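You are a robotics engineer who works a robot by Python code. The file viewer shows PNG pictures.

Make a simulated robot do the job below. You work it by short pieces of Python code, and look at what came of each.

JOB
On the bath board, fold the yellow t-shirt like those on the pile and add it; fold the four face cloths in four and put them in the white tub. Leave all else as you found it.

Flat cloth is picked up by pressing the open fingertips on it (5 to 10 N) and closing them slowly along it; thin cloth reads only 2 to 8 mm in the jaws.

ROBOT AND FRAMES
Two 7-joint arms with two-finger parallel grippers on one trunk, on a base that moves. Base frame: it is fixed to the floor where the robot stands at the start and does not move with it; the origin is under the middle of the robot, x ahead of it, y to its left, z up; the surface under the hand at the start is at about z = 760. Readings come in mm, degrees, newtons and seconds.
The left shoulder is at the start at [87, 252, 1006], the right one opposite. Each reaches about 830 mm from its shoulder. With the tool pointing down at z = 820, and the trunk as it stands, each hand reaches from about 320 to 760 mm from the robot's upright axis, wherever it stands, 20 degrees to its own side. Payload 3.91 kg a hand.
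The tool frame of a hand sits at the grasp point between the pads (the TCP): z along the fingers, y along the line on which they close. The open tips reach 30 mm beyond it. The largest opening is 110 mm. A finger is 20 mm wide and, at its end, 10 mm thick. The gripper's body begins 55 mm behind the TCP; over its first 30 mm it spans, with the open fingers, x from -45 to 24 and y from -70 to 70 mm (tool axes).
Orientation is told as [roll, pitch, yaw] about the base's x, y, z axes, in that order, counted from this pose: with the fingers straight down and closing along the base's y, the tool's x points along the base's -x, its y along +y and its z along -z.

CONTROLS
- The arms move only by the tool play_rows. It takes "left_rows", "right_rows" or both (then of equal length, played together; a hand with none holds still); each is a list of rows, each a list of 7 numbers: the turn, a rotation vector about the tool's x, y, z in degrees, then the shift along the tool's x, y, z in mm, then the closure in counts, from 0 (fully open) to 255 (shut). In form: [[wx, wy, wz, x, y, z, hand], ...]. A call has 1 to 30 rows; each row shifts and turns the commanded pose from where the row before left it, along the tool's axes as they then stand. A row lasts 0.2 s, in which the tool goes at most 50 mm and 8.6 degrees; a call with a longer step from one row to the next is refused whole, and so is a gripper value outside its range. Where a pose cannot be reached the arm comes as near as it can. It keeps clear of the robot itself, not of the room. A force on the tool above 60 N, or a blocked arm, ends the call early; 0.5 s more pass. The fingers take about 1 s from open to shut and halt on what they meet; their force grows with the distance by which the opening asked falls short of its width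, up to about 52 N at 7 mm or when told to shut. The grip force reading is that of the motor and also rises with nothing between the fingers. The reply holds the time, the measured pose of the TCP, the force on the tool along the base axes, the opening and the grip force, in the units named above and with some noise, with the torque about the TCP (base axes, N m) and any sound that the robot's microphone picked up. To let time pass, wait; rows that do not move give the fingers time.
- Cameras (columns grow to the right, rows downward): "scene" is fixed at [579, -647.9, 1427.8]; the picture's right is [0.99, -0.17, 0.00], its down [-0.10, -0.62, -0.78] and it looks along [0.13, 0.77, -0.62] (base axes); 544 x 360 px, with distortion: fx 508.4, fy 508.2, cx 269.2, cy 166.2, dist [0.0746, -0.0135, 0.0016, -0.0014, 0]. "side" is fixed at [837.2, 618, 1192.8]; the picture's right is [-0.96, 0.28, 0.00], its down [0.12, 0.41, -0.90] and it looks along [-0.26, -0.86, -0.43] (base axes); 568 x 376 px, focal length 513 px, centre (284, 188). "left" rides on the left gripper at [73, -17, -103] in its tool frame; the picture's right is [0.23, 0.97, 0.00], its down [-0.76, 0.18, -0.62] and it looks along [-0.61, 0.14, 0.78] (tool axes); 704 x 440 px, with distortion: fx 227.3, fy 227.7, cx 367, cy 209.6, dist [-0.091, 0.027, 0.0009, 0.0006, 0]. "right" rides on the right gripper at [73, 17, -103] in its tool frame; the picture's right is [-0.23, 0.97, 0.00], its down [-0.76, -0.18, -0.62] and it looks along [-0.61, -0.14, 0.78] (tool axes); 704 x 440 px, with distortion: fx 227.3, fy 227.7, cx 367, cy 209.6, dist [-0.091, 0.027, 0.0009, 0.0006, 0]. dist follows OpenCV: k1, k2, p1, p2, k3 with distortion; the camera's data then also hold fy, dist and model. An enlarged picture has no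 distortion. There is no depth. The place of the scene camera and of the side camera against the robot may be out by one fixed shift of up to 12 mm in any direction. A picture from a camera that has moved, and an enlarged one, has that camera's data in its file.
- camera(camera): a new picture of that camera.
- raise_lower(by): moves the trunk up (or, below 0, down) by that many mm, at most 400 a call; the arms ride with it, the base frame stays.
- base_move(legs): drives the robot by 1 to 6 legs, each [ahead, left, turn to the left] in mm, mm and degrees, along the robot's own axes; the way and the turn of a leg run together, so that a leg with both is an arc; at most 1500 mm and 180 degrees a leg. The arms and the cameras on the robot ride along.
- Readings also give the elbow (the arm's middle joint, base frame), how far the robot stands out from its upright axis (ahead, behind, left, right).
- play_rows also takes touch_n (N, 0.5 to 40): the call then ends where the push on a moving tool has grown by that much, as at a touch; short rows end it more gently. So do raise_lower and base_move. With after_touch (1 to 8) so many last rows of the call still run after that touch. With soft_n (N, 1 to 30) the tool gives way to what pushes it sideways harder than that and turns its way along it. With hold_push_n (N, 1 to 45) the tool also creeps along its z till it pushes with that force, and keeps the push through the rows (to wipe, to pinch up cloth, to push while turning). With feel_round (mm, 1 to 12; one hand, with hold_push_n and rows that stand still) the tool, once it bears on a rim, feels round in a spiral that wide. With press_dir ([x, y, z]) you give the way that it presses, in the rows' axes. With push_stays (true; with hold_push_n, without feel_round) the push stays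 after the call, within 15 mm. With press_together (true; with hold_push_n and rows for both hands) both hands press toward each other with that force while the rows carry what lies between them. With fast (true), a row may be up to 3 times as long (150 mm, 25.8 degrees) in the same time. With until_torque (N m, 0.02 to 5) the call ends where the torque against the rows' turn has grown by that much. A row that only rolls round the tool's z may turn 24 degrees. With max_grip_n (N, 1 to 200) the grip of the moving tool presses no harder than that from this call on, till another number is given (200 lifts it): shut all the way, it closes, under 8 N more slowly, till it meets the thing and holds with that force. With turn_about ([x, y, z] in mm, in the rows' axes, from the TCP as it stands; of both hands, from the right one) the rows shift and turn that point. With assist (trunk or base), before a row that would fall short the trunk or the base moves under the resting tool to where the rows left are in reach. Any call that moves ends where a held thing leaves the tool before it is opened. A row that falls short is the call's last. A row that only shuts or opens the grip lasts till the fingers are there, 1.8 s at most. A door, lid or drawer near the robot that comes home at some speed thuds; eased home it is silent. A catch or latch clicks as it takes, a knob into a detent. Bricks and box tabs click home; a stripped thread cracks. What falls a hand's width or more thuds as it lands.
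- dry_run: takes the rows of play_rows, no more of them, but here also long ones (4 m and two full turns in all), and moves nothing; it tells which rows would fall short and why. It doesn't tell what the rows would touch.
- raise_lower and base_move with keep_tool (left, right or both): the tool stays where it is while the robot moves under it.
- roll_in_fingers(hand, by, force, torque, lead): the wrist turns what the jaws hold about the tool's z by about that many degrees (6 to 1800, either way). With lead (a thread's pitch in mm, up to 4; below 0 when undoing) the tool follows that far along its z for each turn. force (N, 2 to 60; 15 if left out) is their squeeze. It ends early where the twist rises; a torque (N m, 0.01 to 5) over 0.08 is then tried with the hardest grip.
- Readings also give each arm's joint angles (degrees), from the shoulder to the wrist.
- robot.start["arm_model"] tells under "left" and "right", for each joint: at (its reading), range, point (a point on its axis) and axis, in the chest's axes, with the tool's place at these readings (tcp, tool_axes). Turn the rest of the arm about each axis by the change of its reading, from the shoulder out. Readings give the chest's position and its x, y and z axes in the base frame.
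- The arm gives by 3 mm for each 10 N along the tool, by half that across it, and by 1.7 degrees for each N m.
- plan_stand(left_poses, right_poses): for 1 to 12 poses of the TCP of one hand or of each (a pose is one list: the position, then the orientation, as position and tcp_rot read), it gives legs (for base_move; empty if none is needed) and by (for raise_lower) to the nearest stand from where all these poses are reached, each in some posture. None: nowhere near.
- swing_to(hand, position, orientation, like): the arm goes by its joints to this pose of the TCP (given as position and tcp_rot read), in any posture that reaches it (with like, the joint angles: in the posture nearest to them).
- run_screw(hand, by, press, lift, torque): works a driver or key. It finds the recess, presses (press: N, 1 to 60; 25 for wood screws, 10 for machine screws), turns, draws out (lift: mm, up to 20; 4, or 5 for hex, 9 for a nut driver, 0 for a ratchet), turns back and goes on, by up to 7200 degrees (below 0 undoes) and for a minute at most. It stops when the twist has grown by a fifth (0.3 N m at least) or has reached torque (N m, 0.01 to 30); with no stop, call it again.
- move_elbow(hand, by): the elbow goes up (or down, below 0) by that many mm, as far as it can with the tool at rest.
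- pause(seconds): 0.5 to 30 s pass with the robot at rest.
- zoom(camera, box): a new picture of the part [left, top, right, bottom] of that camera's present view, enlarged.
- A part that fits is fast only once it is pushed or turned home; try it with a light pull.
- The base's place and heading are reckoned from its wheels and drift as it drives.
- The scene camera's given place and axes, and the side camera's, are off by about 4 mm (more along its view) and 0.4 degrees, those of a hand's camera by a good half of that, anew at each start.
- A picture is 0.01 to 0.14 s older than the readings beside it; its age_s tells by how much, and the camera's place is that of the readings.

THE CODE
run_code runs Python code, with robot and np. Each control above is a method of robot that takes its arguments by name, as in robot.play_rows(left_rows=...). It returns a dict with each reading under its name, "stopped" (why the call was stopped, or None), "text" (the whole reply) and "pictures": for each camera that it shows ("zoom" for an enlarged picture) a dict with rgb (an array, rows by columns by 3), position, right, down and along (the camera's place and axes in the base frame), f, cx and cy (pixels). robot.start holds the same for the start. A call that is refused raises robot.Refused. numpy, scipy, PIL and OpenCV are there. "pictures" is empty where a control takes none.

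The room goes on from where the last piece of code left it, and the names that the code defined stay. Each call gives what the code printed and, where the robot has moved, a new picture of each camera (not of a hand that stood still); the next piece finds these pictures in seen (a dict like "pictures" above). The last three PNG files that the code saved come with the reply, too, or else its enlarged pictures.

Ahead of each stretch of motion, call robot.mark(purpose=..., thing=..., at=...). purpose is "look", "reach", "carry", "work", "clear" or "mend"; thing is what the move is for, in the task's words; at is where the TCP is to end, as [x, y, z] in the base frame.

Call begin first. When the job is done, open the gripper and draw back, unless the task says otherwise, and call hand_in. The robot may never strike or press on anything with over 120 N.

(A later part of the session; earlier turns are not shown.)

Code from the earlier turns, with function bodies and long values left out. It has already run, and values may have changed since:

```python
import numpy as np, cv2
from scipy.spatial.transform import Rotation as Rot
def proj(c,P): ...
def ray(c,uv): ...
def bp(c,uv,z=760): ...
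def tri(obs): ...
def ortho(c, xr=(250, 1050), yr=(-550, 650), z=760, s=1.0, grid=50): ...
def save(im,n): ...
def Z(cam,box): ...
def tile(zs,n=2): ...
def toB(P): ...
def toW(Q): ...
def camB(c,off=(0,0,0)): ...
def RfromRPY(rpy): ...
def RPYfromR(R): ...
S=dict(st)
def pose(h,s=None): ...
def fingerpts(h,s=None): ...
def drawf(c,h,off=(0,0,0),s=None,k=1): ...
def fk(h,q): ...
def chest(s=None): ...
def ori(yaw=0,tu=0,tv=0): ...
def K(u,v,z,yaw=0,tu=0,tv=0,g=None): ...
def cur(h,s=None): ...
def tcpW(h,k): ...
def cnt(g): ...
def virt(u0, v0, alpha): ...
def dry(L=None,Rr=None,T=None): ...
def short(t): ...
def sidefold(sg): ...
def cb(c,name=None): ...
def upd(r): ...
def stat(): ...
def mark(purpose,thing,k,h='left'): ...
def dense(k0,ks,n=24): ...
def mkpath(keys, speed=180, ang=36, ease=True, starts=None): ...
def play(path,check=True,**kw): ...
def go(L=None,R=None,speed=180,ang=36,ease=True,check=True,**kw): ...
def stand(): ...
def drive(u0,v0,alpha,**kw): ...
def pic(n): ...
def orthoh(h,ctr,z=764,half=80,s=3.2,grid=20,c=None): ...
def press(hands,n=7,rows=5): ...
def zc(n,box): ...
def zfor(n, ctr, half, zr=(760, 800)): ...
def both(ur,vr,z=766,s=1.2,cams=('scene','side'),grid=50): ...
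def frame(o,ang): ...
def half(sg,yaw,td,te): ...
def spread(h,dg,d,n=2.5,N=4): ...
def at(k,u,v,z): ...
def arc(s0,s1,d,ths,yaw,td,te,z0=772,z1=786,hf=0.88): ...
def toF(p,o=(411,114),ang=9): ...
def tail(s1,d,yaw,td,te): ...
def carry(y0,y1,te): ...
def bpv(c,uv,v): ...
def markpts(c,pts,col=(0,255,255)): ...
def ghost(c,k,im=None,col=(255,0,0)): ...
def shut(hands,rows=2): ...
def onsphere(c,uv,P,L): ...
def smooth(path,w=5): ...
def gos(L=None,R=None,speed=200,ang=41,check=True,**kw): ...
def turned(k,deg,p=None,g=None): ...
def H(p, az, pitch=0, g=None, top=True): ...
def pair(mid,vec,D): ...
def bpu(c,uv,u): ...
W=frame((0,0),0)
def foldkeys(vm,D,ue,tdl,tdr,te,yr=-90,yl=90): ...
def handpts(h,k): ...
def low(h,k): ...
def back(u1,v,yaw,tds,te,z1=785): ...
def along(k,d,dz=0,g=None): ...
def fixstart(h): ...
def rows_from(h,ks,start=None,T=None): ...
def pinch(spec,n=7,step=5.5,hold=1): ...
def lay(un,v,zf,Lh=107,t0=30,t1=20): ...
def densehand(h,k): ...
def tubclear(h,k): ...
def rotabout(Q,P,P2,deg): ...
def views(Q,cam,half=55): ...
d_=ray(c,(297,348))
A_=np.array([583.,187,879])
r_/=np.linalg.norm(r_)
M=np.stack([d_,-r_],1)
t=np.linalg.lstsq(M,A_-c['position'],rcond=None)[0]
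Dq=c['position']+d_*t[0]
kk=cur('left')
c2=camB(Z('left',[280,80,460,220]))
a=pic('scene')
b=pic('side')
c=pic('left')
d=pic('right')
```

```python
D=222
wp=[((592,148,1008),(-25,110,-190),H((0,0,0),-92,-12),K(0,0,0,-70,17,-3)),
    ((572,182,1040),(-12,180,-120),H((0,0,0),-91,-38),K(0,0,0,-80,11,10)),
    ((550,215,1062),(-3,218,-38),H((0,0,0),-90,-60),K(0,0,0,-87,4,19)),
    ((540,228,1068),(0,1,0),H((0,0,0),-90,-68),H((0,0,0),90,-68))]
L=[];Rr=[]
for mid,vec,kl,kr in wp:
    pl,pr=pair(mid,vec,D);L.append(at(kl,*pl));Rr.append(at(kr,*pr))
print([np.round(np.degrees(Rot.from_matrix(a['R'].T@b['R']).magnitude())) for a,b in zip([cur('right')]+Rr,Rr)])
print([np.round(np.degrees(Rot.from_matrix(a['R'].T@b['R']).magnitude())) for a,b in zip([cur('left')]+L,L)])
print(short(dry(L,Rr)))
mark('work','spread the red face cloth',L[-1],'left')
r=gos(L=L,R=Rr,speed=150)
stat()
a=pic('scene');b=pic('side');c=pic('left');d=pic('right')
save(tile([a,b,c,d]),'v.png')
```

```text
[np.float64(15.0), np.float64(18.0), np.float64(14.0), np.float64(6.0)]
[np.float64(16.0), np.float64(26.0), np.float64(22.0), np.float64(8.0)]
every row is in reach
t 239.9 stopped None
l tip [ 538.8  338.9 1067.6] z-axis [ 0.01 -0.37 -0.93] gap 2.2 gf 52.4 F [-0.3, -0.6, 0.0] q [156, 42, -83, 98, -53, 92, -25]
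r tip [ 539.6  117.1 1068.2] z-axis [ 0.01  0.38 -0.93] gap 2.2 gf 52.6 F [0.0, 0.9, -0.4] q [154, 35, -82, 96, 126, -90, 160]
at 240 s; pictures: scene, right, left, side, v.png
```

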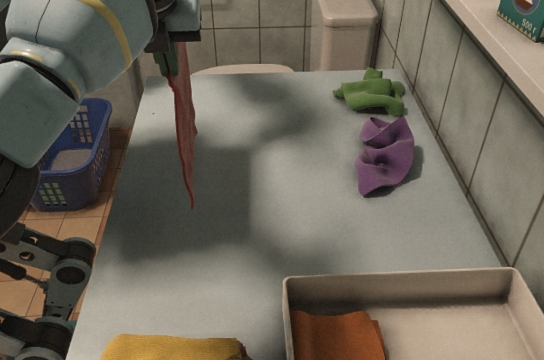

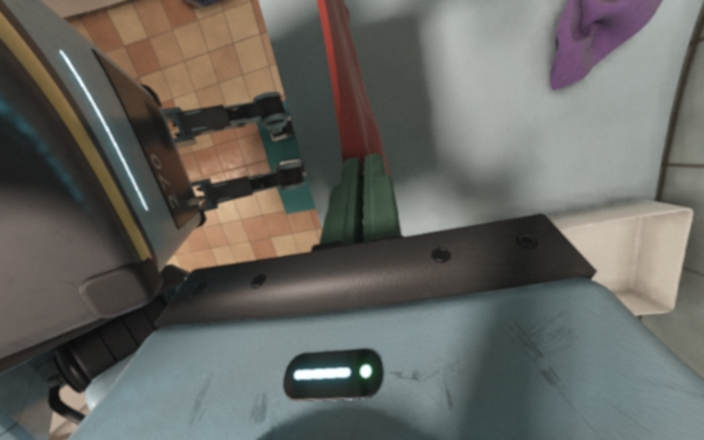

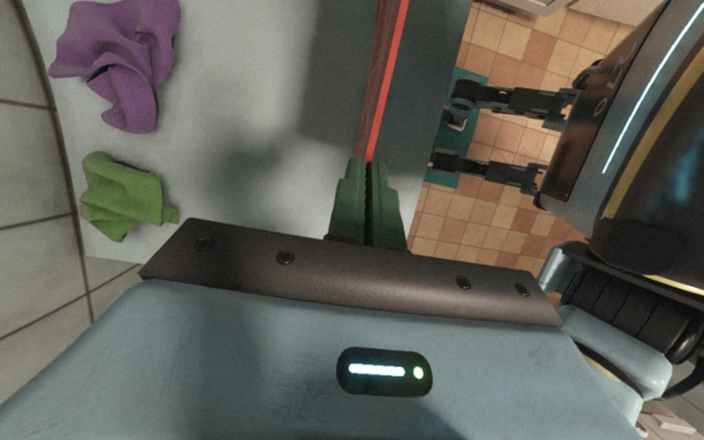

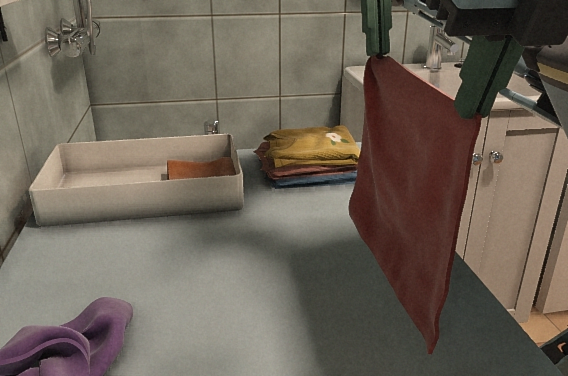

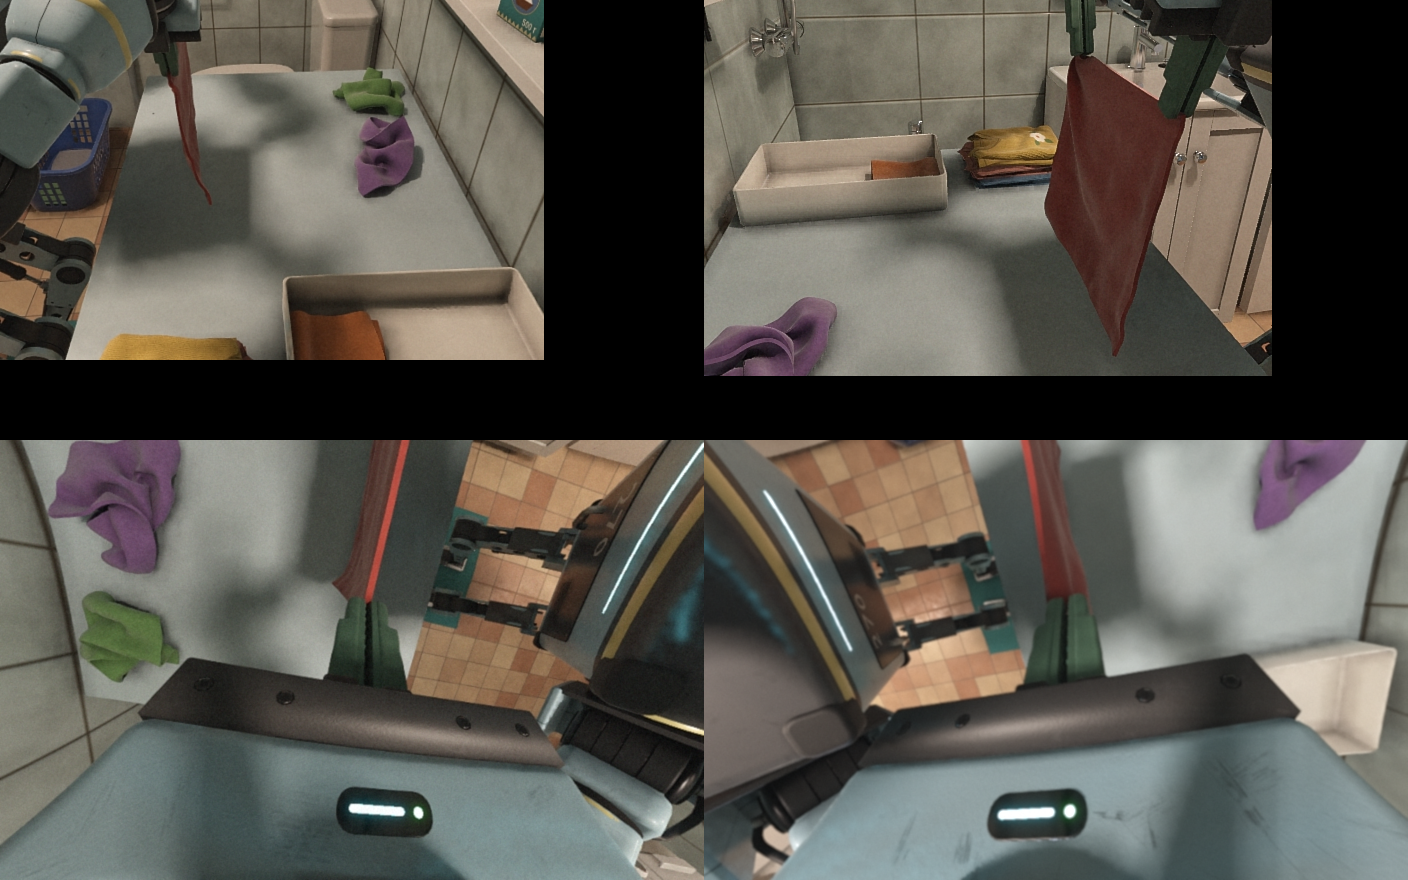

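```python
b=pic('side')
z1=zc('side',[330,20,530,152]);z2=zc('side',[320,180,520,376]);z3=zc('scene',[130,30,260,230])
save(tile([z1,z2,z3]),'v.png')
for uv in [(373,57),(480,117),(350,208),(431,353)]:
    print(uv,np.round(bpu(b,np.array(uv,float),540)))
print(z1['rgb'].shape,z2['rgb'].shape,z3['rgb'].shape)
```

```text
(373, 57) [ 540.  107. 1065.]
(480, 117) [ 540.  367. 1070.]
(350, 208) [540.  53. 826.]
(431, 353) [540. 352. 813.]
(376, 568, 3) (376, 568, 3) (358, 544, 3)
at 244 s; pictures: v.png
```

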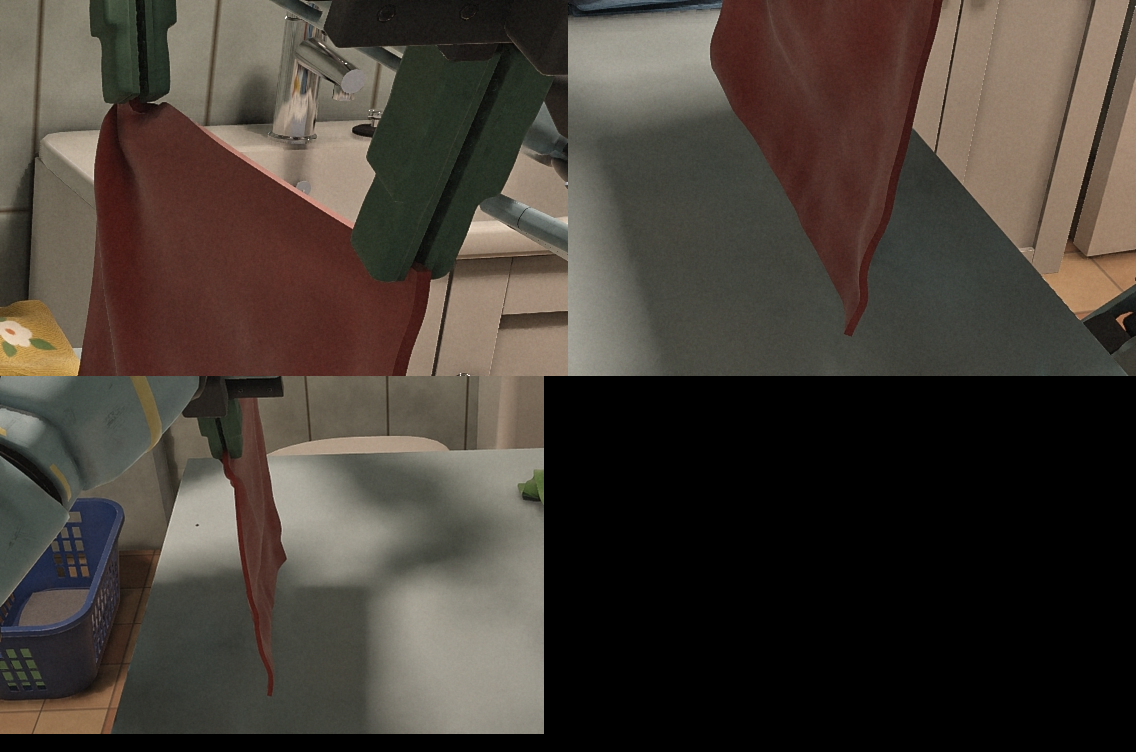

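```python
vm=228;D=223
seq=[(544,1036,0),(580,1006,-4),(637,960,-8),(690,915,-8),(717,894,-4)]
L=[W(u,vm+D/2,z,90,ts,-22) for u,z,ts in seq];Rr=[W(u,vm-D/2,z,-90,ts,22) for u,z,ts in seq]
print(short(dry(L,Rr)))
mark('work','lay the red face cloth for the first fold',L[-1],'left')
r=go(L=L,R=Rr,speed=150)
stat()
save(both((480,780),(50,410),z=766,s=1.6,cams=('scene','side')),'o.png')
save(np.hstack([orthoh('left',(600,330),half=110,s=2.6),orthoh('right',(600,130),half=110,s=2.6)]),'h.png')
```

```text
every row is in reach
t 246.0 stopped None
l tip [717.  339.5 893.1] z-axis [-0.07 -0.38 -0.92] gap 2.2 gf 51.8 F [-0.4, -1.0, 0.5] q [135, 26, -91, 61, -64, 87, -53]
r tip [716.5 117.2 892.9] z-axis [-0.07  0.37 -0.93] gap 2.2 gf 52.0 F [0.2, 1.6, -0.2] q [134, 20, -89, 59, 114, -87, 130]
at 246 s; pictures: scene, right, left, side, o.png, h.png
```

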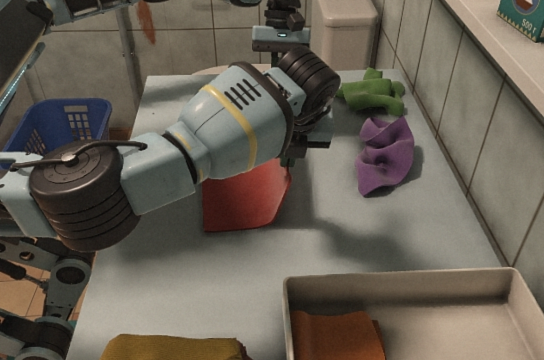

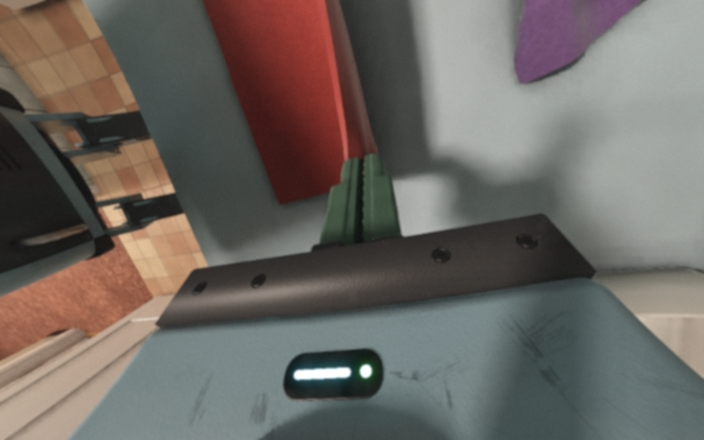

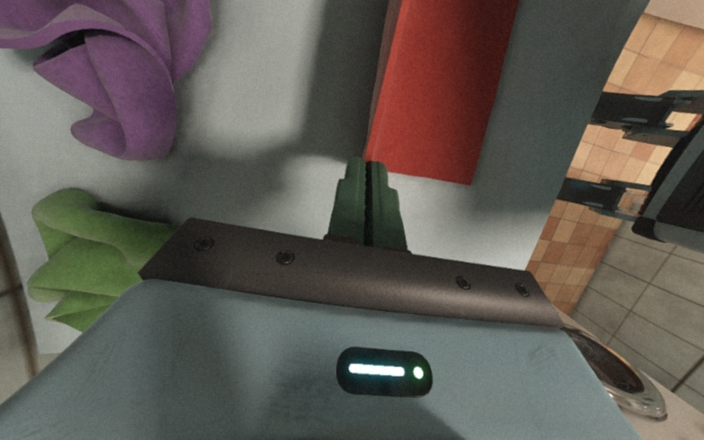

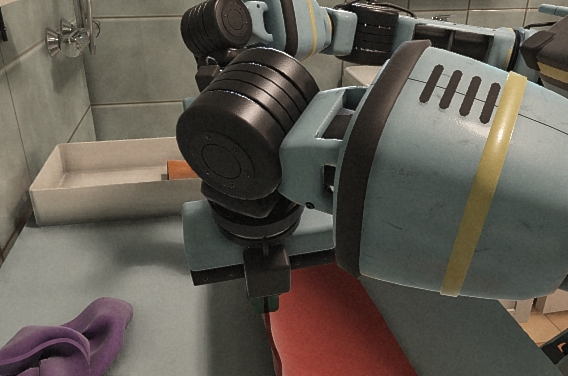

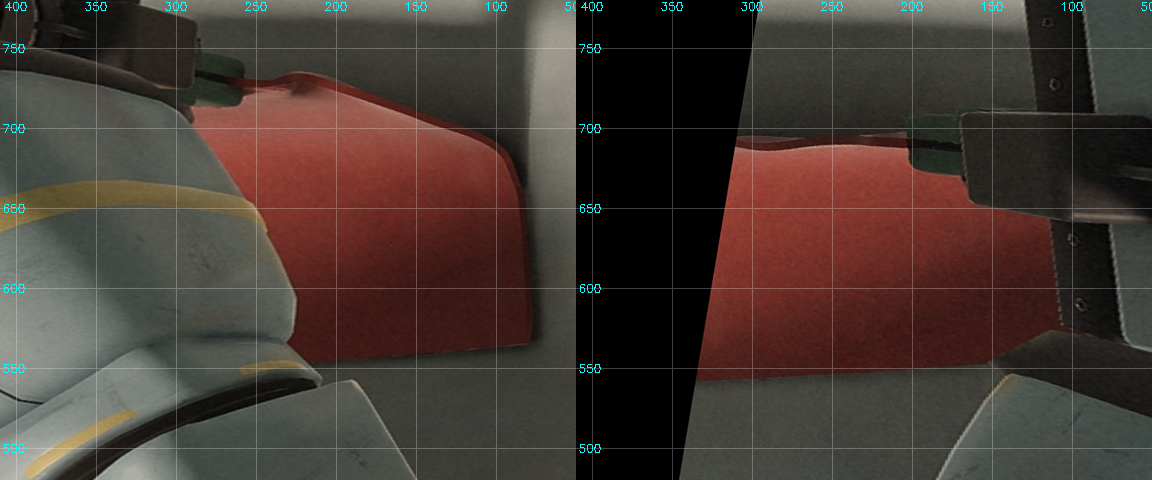

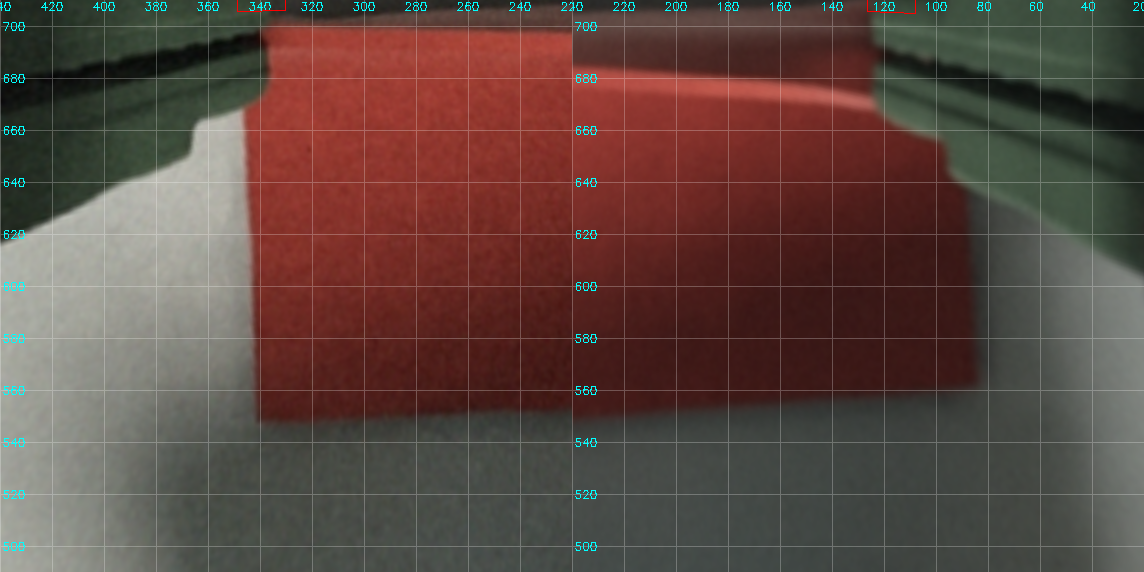

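```python
L=back(579,330,90,(-22,-20,-18,-16),32,784);Rr=back(586,108,-90,(22,20,18,16),32,784)
L[0]['p'][1]+=5;Rr[0]['p'][1]+=5
print(low('left',{**L[-1],'g':3}),low('right',{**Rr[-1],'g':3}))
print(short(dry(L,Rr)))
mark('work','first fold of the red face cloth',L[-1],'left')
r=go(L=L,R=Rr,speed=130)
stat()
a=zfor('scene',(620,210),(110,160),(760,830));b=zfor('side',(620,210),(110,160),(760,830));c=pic('left');d=pic('right')
save(tile([a,b,c,d]),'v.png')
```

```text
{'finger': 776, 'body': 805, 'cam': 894, 'wrist': 893} {'finger': 776, 'body': 805, 'cam': 894, 'wrist': 893}
every row is in reach
t 248.5 stopped None
l tip [578.4 330.9 783.8] z-axis [ 0.51 -0.27 -0.82] gap 2.0 gf 52.1 F [-0.7, -1.9, 0.3] q [130, 49, -104, 132, -127, 62, -1]
r tip [585.2 107.8 784. ] z-axis [ 0.51  0.28 -0.82] gap 2.2 gf 52.3 F [-0.1, 1.8, -0.7] q [111, 43, -83, 128, 51, -74, 172]
at 249 s; pictures: scene, right, left, side, v.png
```

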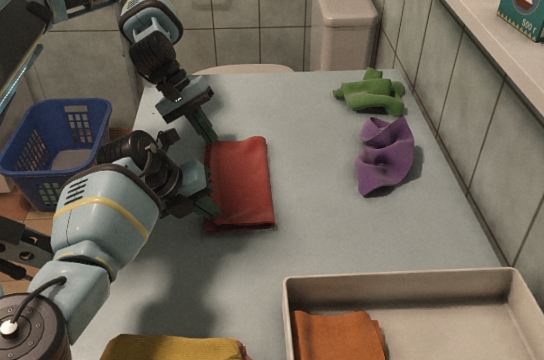

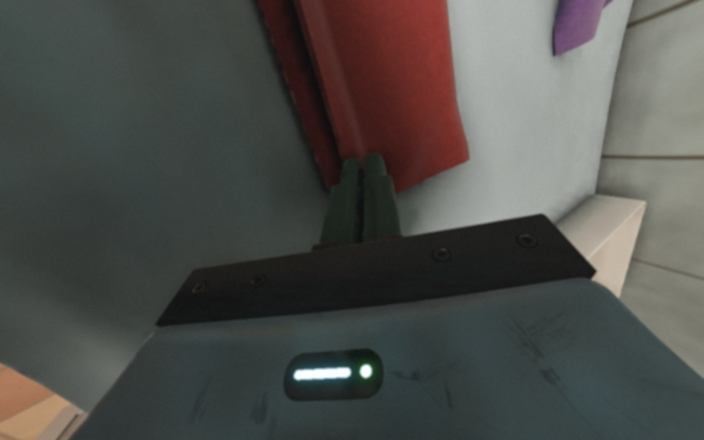

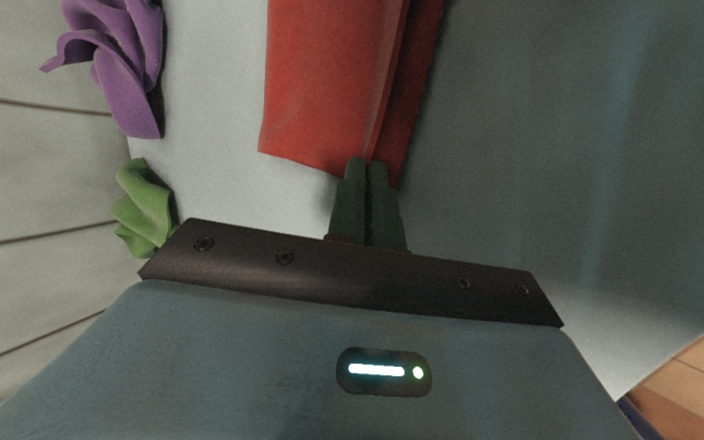

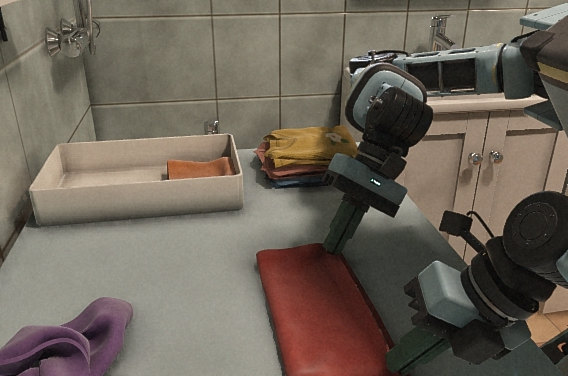

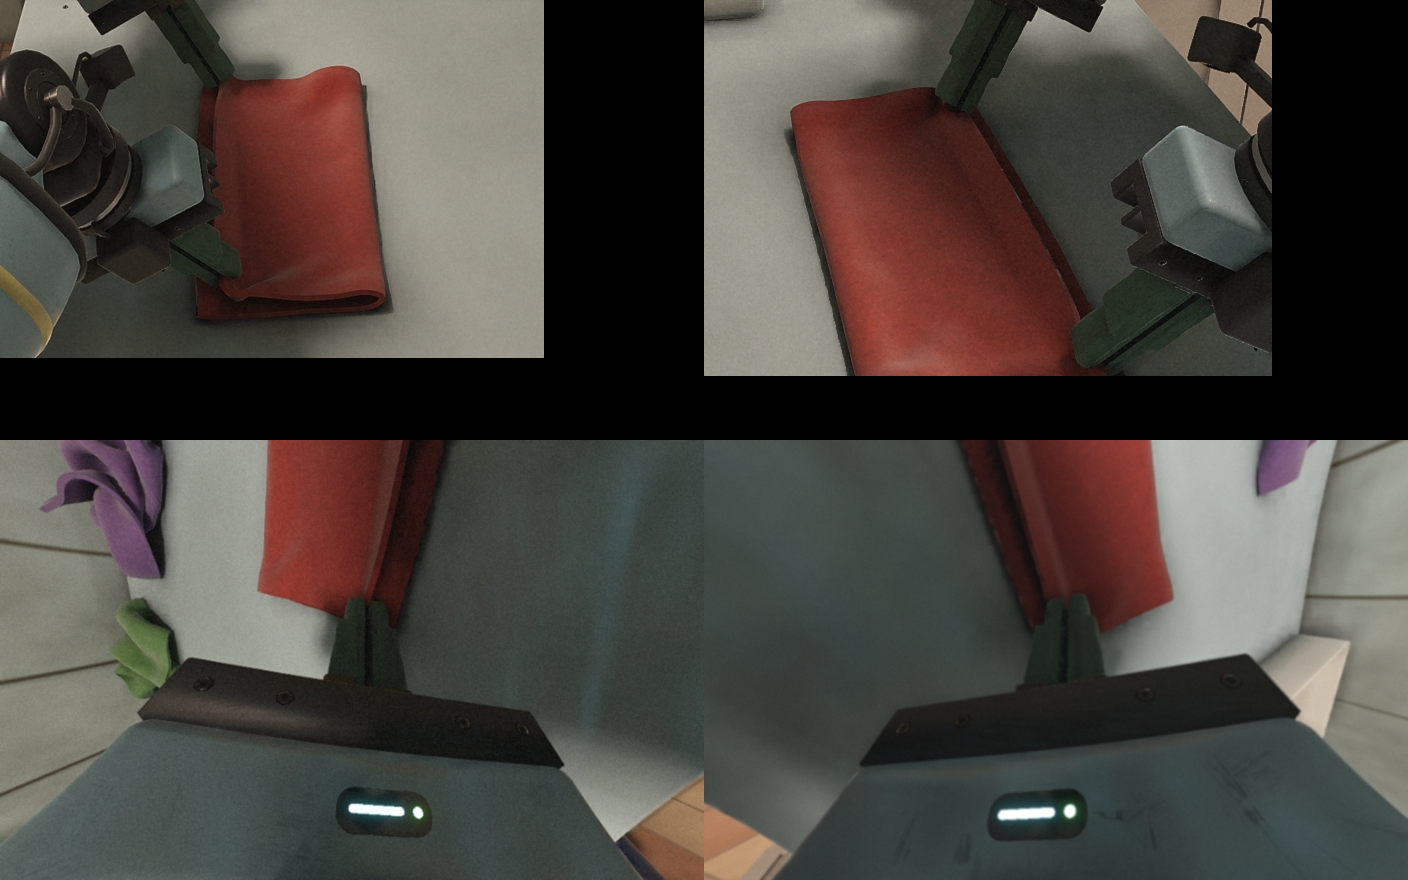

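```python
l0=cur('left');r0=cur('right')
mark('clear','red face cloth, first fold',along(l0,-30,10),'left')
go(L=[along(l0,0,3,g=17)],R=[along(r0,0,3,g=17)],speed=60)
L=[along(l0,-30,5,g=20),{**W(548,365,850,90,22,-14),'g':30},{**W(545,430,915,90,12,-12),'g':30}]
Rr=[along(r0,-30,5,g=20),{**W(570,125,850,-65,18,10),'g':45},{**W(612,200,860,-10,3,2),'g':70}]
print(short(dry(L,Rr)))
r=go(L=L,R=Rr,speed=170,ang=41)
stat()
save(both((500,760),(40,400),z=772,s=1.6,cams=('scene','side')),'o.png')
save(orthoh('right',(620,215),z=772,half=160,s=2.2),'h.png')
```

```text
every row is in reach
t 252.4 stopped None
l tip [545.9 430.3 915.8] z-axis [ 0.2  -0.21 -0.96] gap 29.8 gf 0.1 F [-0.2, -0.1, 0.1] q [149, 61, -95, 122, -77, 81, -29]
r tip [611.1 200.7 860.2] z-axis [ 0.05  0.03 -1.  ] gap 68.4 gf 0.2 F [-0.5, -0.4, -0.2] q [126, 12, -78, 86, 88, -99, 84]
at 252 s; pictures: scene, right, left, side, o.png, h.png
```

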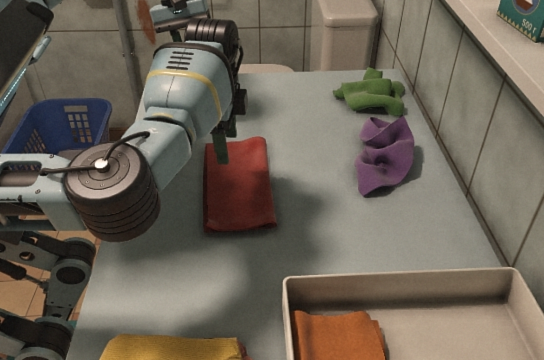

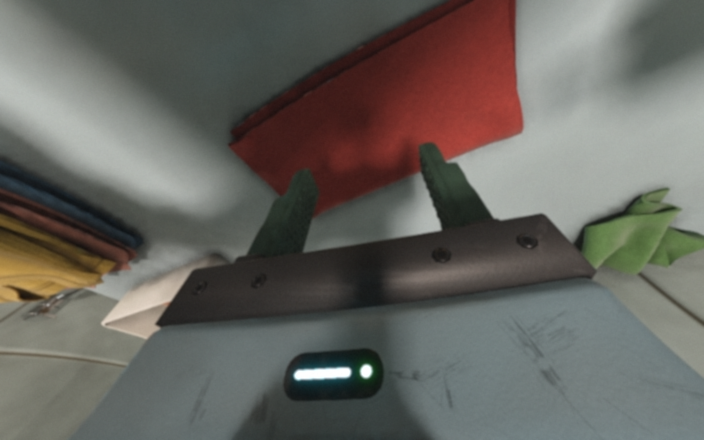

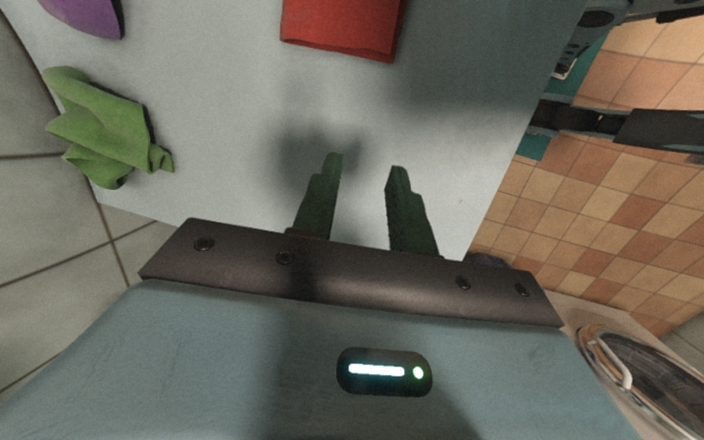

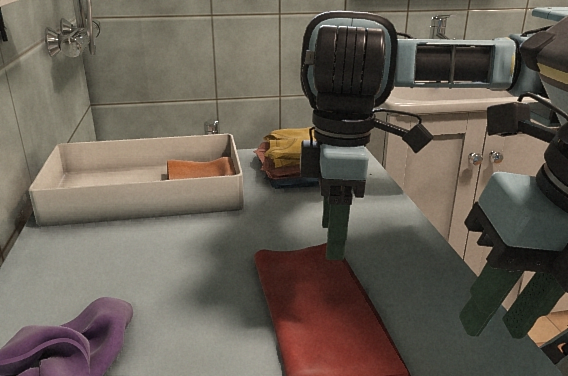

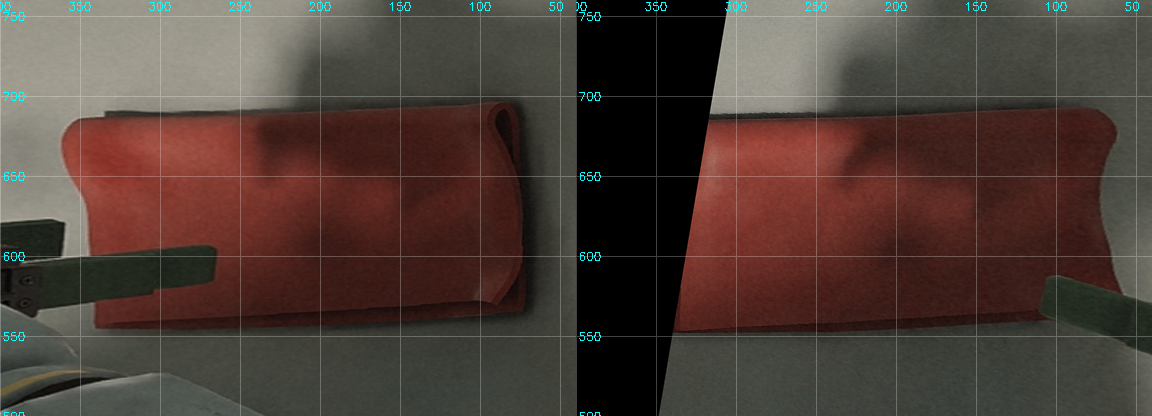

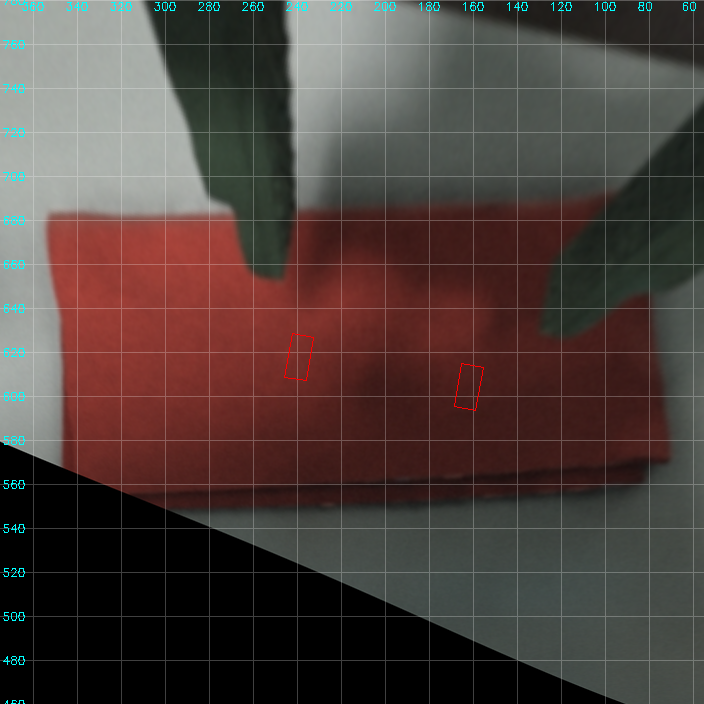

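```python
a=zfor('scene',(780,-180),(100,90),(766,800));b=zfor('side',(780,-180),(100,90),(766,830))
c=zfor('scene',(620,90),(80,40),(760,800));d=zfor('side',(620,90),(80,40),(760,800))
save(tile([a,b,c,d]),'v.png')
save(both((680,900),(-300,-60),z=780,s=2.2,cams=('scene',),grid=20),'o.png')
```

```text
at 252 s; pictures: v.png, o.png
```

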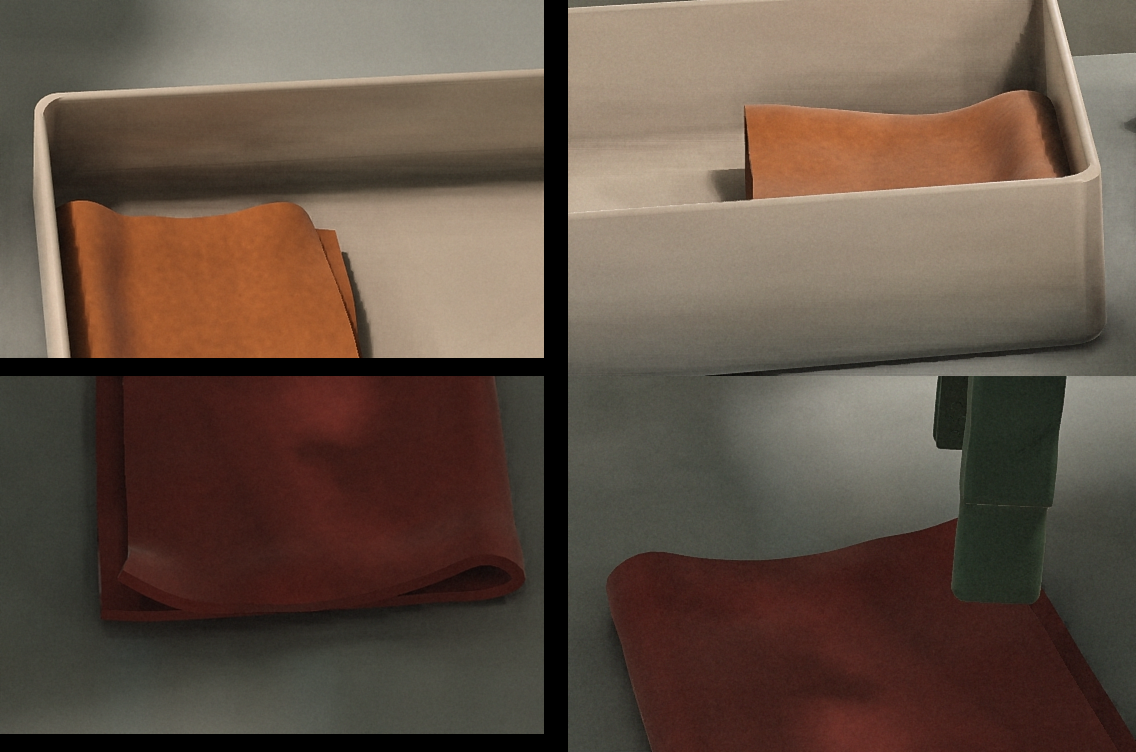

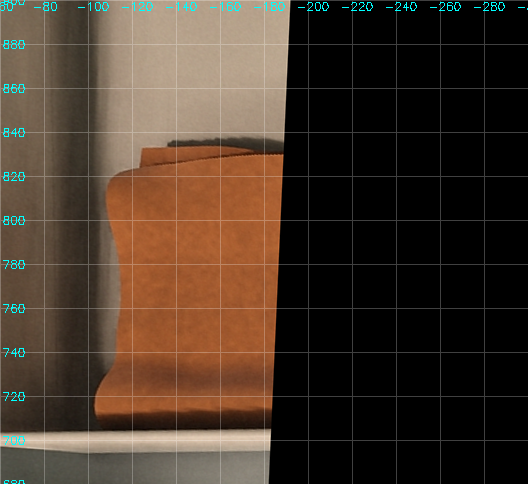

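```python
print(S.keys())
print({k:v for k,v in S.items() if 'chest' in k or 'stands' in k or 'out' in k})
for u,z,t in [(1000,885,40),(1000,885,55),(975,885,50),(960,885,45),(905,790,25),(905,790,35)]:
    k=K(u,-181,z,-90,t)
    for T in (None,virt(85,130,0),virt(85,71,0)):
        tx=dry(None,[K(800,-100,980,-90,t),k],T)
        print(u,z,t,'|',tx[:400].replace('\n',' '))
    print()
```

```text
dict_keys(['stopped', 'text', 'time', 'left_position', 'left_tcp_rot', 'left_wrist_force', 'left_ft_torque', 'left_finger_gap', 'left_gripper_force', 'left_joint angles', 'left_elbow', 'right_position', 'right_tcp_rot', 'right_wrist_force', 'right_ft_torque', 'right_finger_gap', 'right_gripper_force', 'right_joint angles', 'right_elbow', 'trunk travel left (down, up)', 'robot x, y, heading', 'stands out', 'chest position', 'chest axes', 'pictures', 'arm_model', "left joints allow a turn about the tool's z of", "right joints allow a turn about the tool's z of", 'left_mean force', 'right_mean force'])
{'stands out': [580.0, 320.0, 600.0, 360.0], 'chest position': [165.0, 185.7, 1017.1], 'chest axes': [[0.8085, -0.1011, -0.5797], [0.124, 0.9923, 0.0], [0.5753, -0.0718, 0.8148]], "left joints allow a turn about the tool's z of": [140.0, -200.0], "right joints allow a turn about the tool's z of": [90.0, -250.0]}
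1000 885 40 | right hand would fall short: row 2 (row 2: the arm is stretched; short by 84.0 mm and 0.0 degrees; no clear posture reaches the last pose from here; it does with the base 200.0 mm ahead and 0.0 to the left; with assist the robot looks for a place from which the rows are in reach)
1000 885 40 | right hand would fall short: row 2 (row 2: the arm is stretched; short by 60.0 mm and 0.0 degrees; no clear posture reaches the last pose from here; it does with the base 100.0 mm ahead and 0.0 to the left; with assist the robot looks for a place from which the rows are in reach)
1000 885 40 | right hand would fall short: row 2 (row 2: the arm is stretched; short by 59.0 mm and 0.0 degrees; no clear posture reaches the last pose from here; it does with the base 100.0 mm ahead and 0.0 to the left; with assist the robot looks for a place from which the rows are in reach)

1000 885 55 | right hand would fall short: row 2 (row 2: the arm is stretched; short by 36.0 mm and 0.0 degrees; no clear posture reaches the last pose from here; it does with the base 100.0 mm ahead and 0.0 to the left; with assist the robot looks for a place from which the rows are in reach)
1000 885 55 | right hand would fall short: row 2 (row 2: the arm is stretched; short by 12.0 mm and 0.0 degrees; the last pose is in reach with the trunk moved by -100.0 mm; with assist the robot looks for a place from which the rows are in reach)
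1000 885 55 | right hand would fall short: row 2 (row 2: the arm is stretched; short by 8.0 mm and 0.0 degrees; the last pose is in reach with the trunk moved by -50.0 mm; with assist the robot looks for a place from which the rows are in reach)

975 885 50 | right hand would fall short: row 2 (row 2: the arm is stretched; short by 23.0 mm and 0.0 degrees; no clear posture reaches the last pose from here; it does with the base 100.0 mm ahead and 0.0 to the left; with assist the robot looks for a place from which the rows are in reach)
975 885 50 | every row is in reach
975 885 50 | every row is in reach

960 885 45 | right hand would fall short: row 2 (row 2: the arm is stretched; short by 22.0 mm and 0.0 degrees; no clear posture reaches the last pose from here; it does with the base 100.0 mm ahead and 0.0 to the left; with assist the robot looks for a place from which the rows are in reach)
960 885 45 | every row is in reach
960 885 45 | every row is in reach

905 790 25 | right hand would fall short: row 2 (row 2: the arm is stretched; short by 47.0 mm and 0.0 degrees; the last pose is in reach with the trunk moved by -150.0 mm; with assist the robot looks for a place from which the rows are in reach)
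905 790 25 | every row is in reach
905 790 25 | every row is in reach

905 790 35 | every row is in reach
905 790 35 | every row is in reach
905 790 35 | every row is in reach
at 252 s; pictures: scene, side
```

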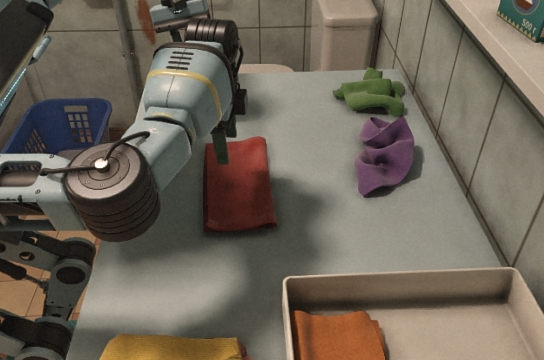

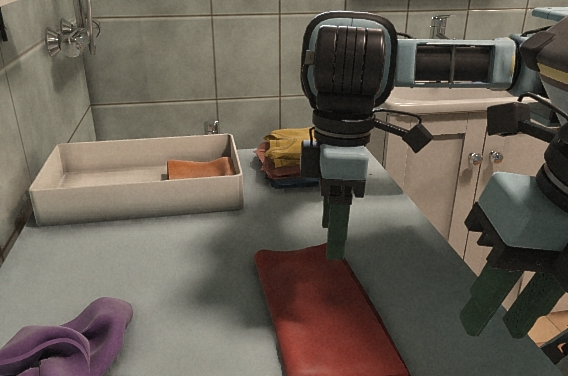

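```python
k=K(620,214,777,2.3,0,0,g=70)
mark('reach','middle of the red face cloth',k,'right')
go(R=[K(619,212,810,0,0,0,g=70),k],speed=130)
press(['right'],8,5);stat()
mark('work','pinch the red face cloth for the second fold',k,'right')
pinch({'right':(0,0)},n=8,step=7);stat()
a=zfor('scene',(620,210),(110,160),(760,830));b=zfor('side',(620,210),(110,160),(760,830));d=pic('right')
save(tile([a,b,d]),'v.png')
```

```text
t 255.2 stopped None
l tip [545.6 430.1 915.7] z-axis [ 0.21 -0.21 -0.96] gap 29.8 gf 0.0 F [-0.2, -0.2, 0.2] q [149, 61, -95, 122, -77, 81, -29]
r tip [620.2 214.1 768.9] z-axis [ 0.01  0.   -1.  ] gap 68.4 gf 0.1 F [-0.2, -0.7, 8.7] q [119, 8, -84, 79, 83, -93, 68]
t 258.1 stopped None
l tip [545.5 430.  915.8] z-axis [ 0.21 -0.21 -0.96] gap 29.8 gf 0.1 F [-0.2, -0.2, 0.1] q [149, 60, -95, 122, -77, 81, -29]
r tip [620.8 213.1 769.4] z-axis [ 0.01 -0.   -1.  ] gap 8.0 gf 45.7 F [-0.6, -1.7, 8.3] q [119, 8, -84, 79, 82, -94, 68]
at 258 s; pictures: scene, right, side, v.png
```

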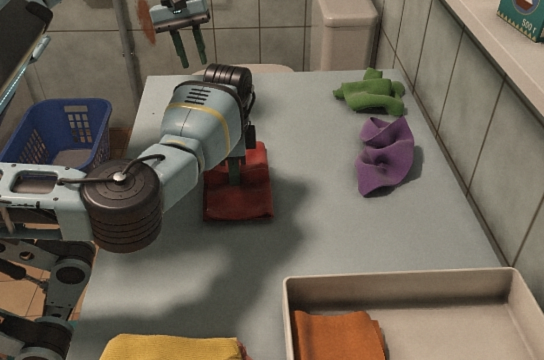

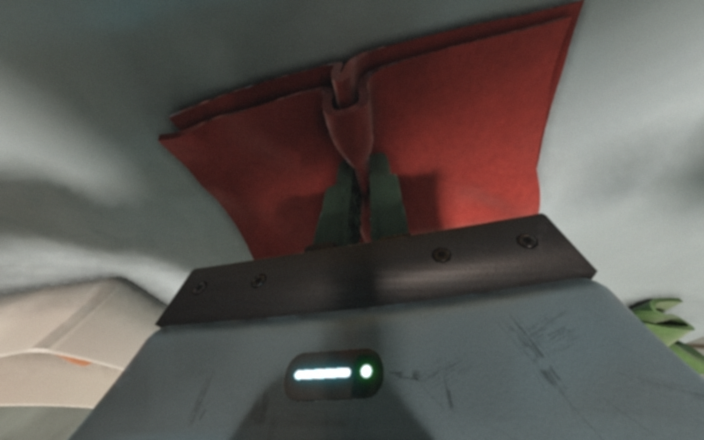

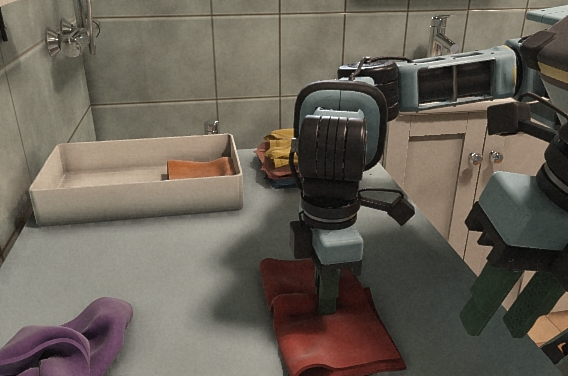

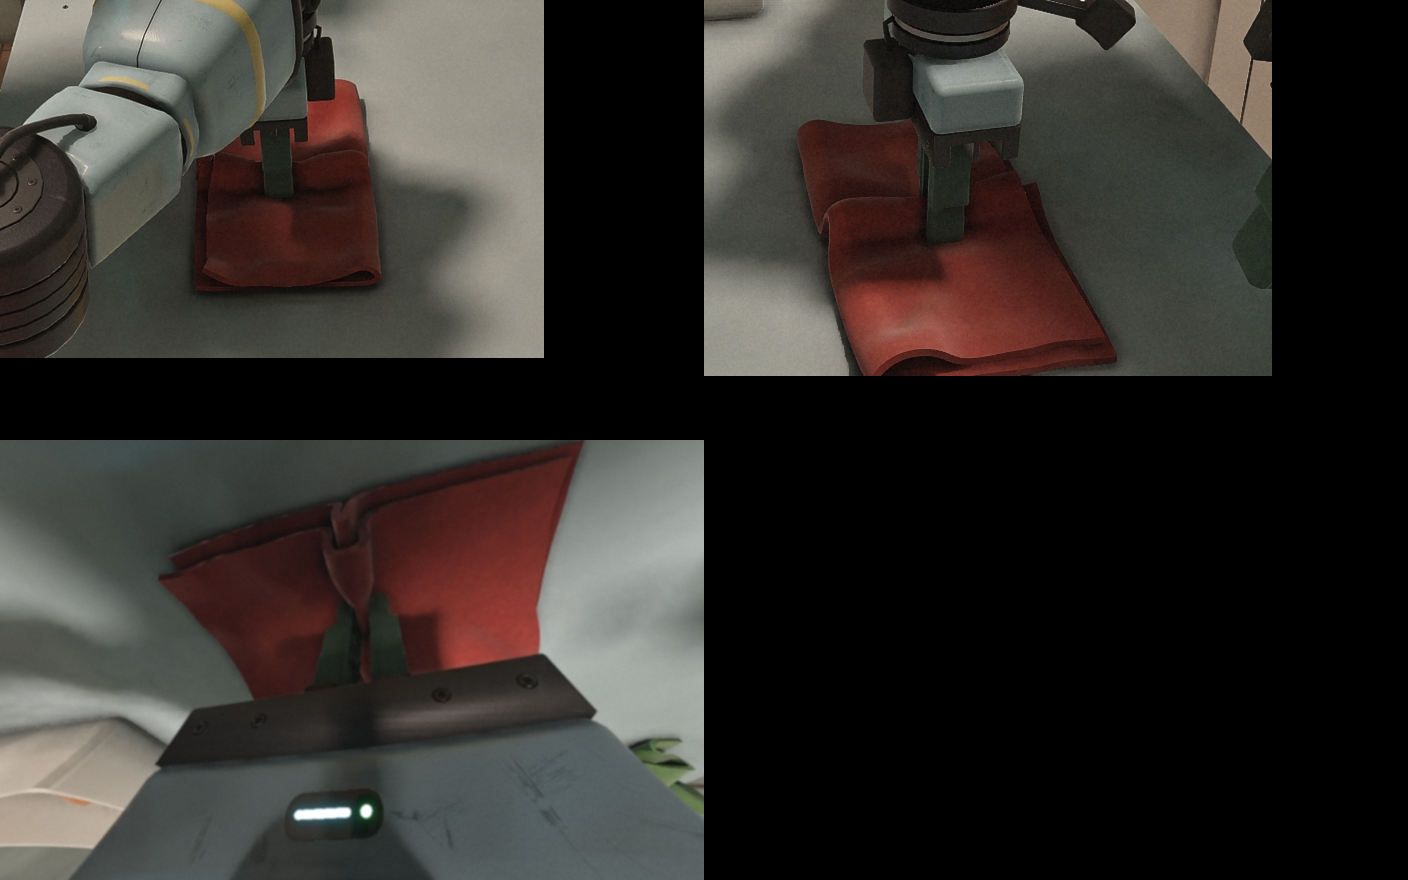

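```python
far=[K(950,-181,965,-90,45),K(973,-181,890,-90,51),K(964,-181,868,-90,47),K(948,-181,850,-90,41),K(928,-181,827,-90,34),K(912,-181,807,-90,29),K(905,-181,790,-90,25)]
Rr=[K(620,213,830,0,0),K(630,190,915,-22,8),K(680,80,975,-62,18),K(760,-40,985,-90,28)]
print(short(dry(None,Rr)))
T=virt(83,125,0)
print(short(dry(None,[K(770,-117,985,-90,28)]+far,T)))
for k in far: print(tubclear('right',{**k,'g':9}),low('right',{**k,'g':9}))
mark('carry','red face cloth to the white tub',far[-1],'right')
r=gos(R=Rr,speed=200)
stat()
```

```text
every row is in reach
right hand would fall short: row 8 (row 8: the arm is stretched; short by 7.0 mm and 2.0 degrees
{'finger': 148, 'body': 148, 'cam': 211, 'wrist': 226} {'finger': 955, 'body': 974, 'cam': 1047, 'wrist': 1057}
{'finger': 83, 'body': 75, 'cam': 126, 'wrist': 137} {'finger': 879, 'body': 888, 'cam': 962, 'wrist': 964}
{'finger': 75, 'body': 66, 'cam': 111, 'wrist': 128} {'finger': 857, 'body': 873, 'cam': 947, 'wrist': 954}
{'finger': 81, 'body': 62, 'cam': 102, 'wrist': 127} {'finger': 840, 'body': 867, 'cam': 938, 'wrist': 953}
{'finger': 89, 'body': 58, 'cam': 89, 'wrist': 122} {'finger': 819, 'body': 857, 'cam': 925, 'wrist': 948}
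{'finger': 89, 'body': 55, 'cam': 74, 'wrist': 115} {'finger': 800, 'body': 846, 'cam': 910, 'wrist': 940}
{'finger': 89, 'body': 54, 'cam': 62, 'wrist': 108} {'finger': 784, 'body': 837, 'cam': 898, 'wrist': 932}
t 262.1 stopped None
l tip [545.9 430.  915.6] z-axis [ 0.21 -0.21 -0.96] gap 29.8 gf 0.0 F [-0.2, -0.1, 0.4] q [149, 61, -95, 122, -77, 81, -29]
r tip [759.6 -40.8 983.9] z-axis [ 0.47  0.   -0.88] gap 7.6 gf 43.4 F [-0.3, -0.2, -0.8] q [136, 37, -76, 80, 76, -91, 132]
at 262 s; pictures: scene, right, side
```

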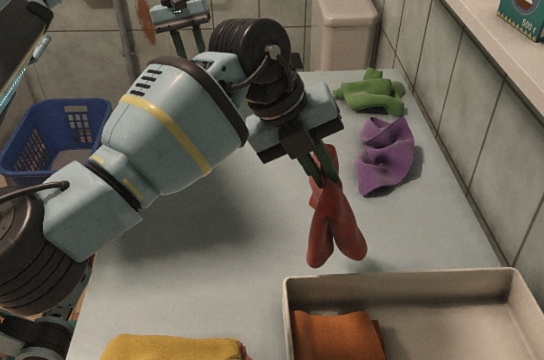

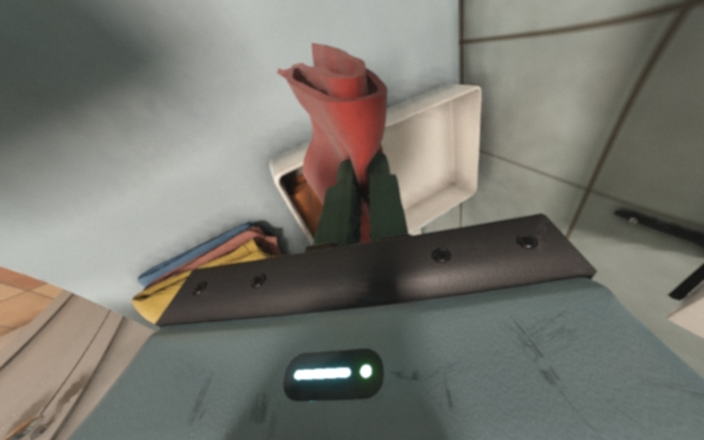

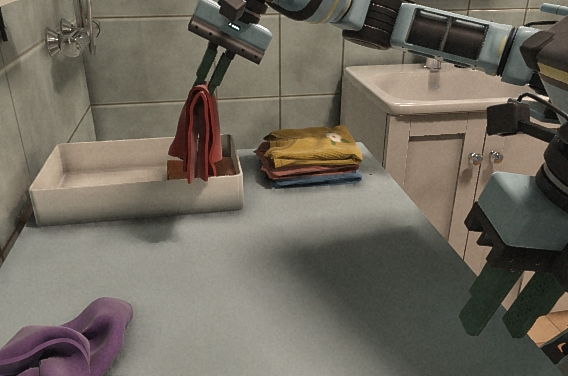

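```python
drive(83,125,0)
stat()
far=[K(950,-181,965,-90,45),K(974,-181,890,-90,52),K(965,-181,868,-90,48),K(949,-181,850,-90,43),K(929,-181,827,-90,37),K(913,-181,807,-90,33),K(905,-181,790,-90,30)]
print(short(dry(None,far)))
r=gos(R=[K(870,-165,985,-90,38),far[0]],speed=170)
stat()
a=zfor('side',(900,-180),(150,110),(766,990));d=pic('right')
save(tile([a,d]),'v.png')
save(orthoh('right',(900,-180),z=834,half=200,s=1.6),'h.png')
```

```text
stand [ 8.260e+01  1.261e+02 -1.000e-01] None
t 264.4 stopped None
l tip [556.  352.  915.7] z-axis [ 0.21 -0.21 -0.96] gap 29.8 gf 0.1 F [-0.3, 0.0, 0.1] q [149, 61, -95, 122, -77, 81, -29]
r tip [ 770.7 -117.9  983.4] z-axis [ 0.47  0.   -0.88] gap 7.6 gf 43.5 F [-0.5, -0.4, -1.0] q [136, 37, -76, 80, 76, -91, 132]
every row is in reach
t 267.3 stopped None
l tip [555.9 352.  915.6] z-axis [ 0.21 -0.21 -0.96] gap 29.8 gf 0.1 F [-0.3, 0.0, 0.3] q [149, 60, -95, 122, -77, 81, -29]
r tip [ 949.  -181.2  965.1] z-axis [ 0.7  -0.   -0.71] gap 7.6 gf 42.9 F [-0.6, -0.4, -1.3] q [133, 16, -74, 24, 70, -59, 98]
at 268 s; pictures: scene, right, left, side, v.png, h.png
```

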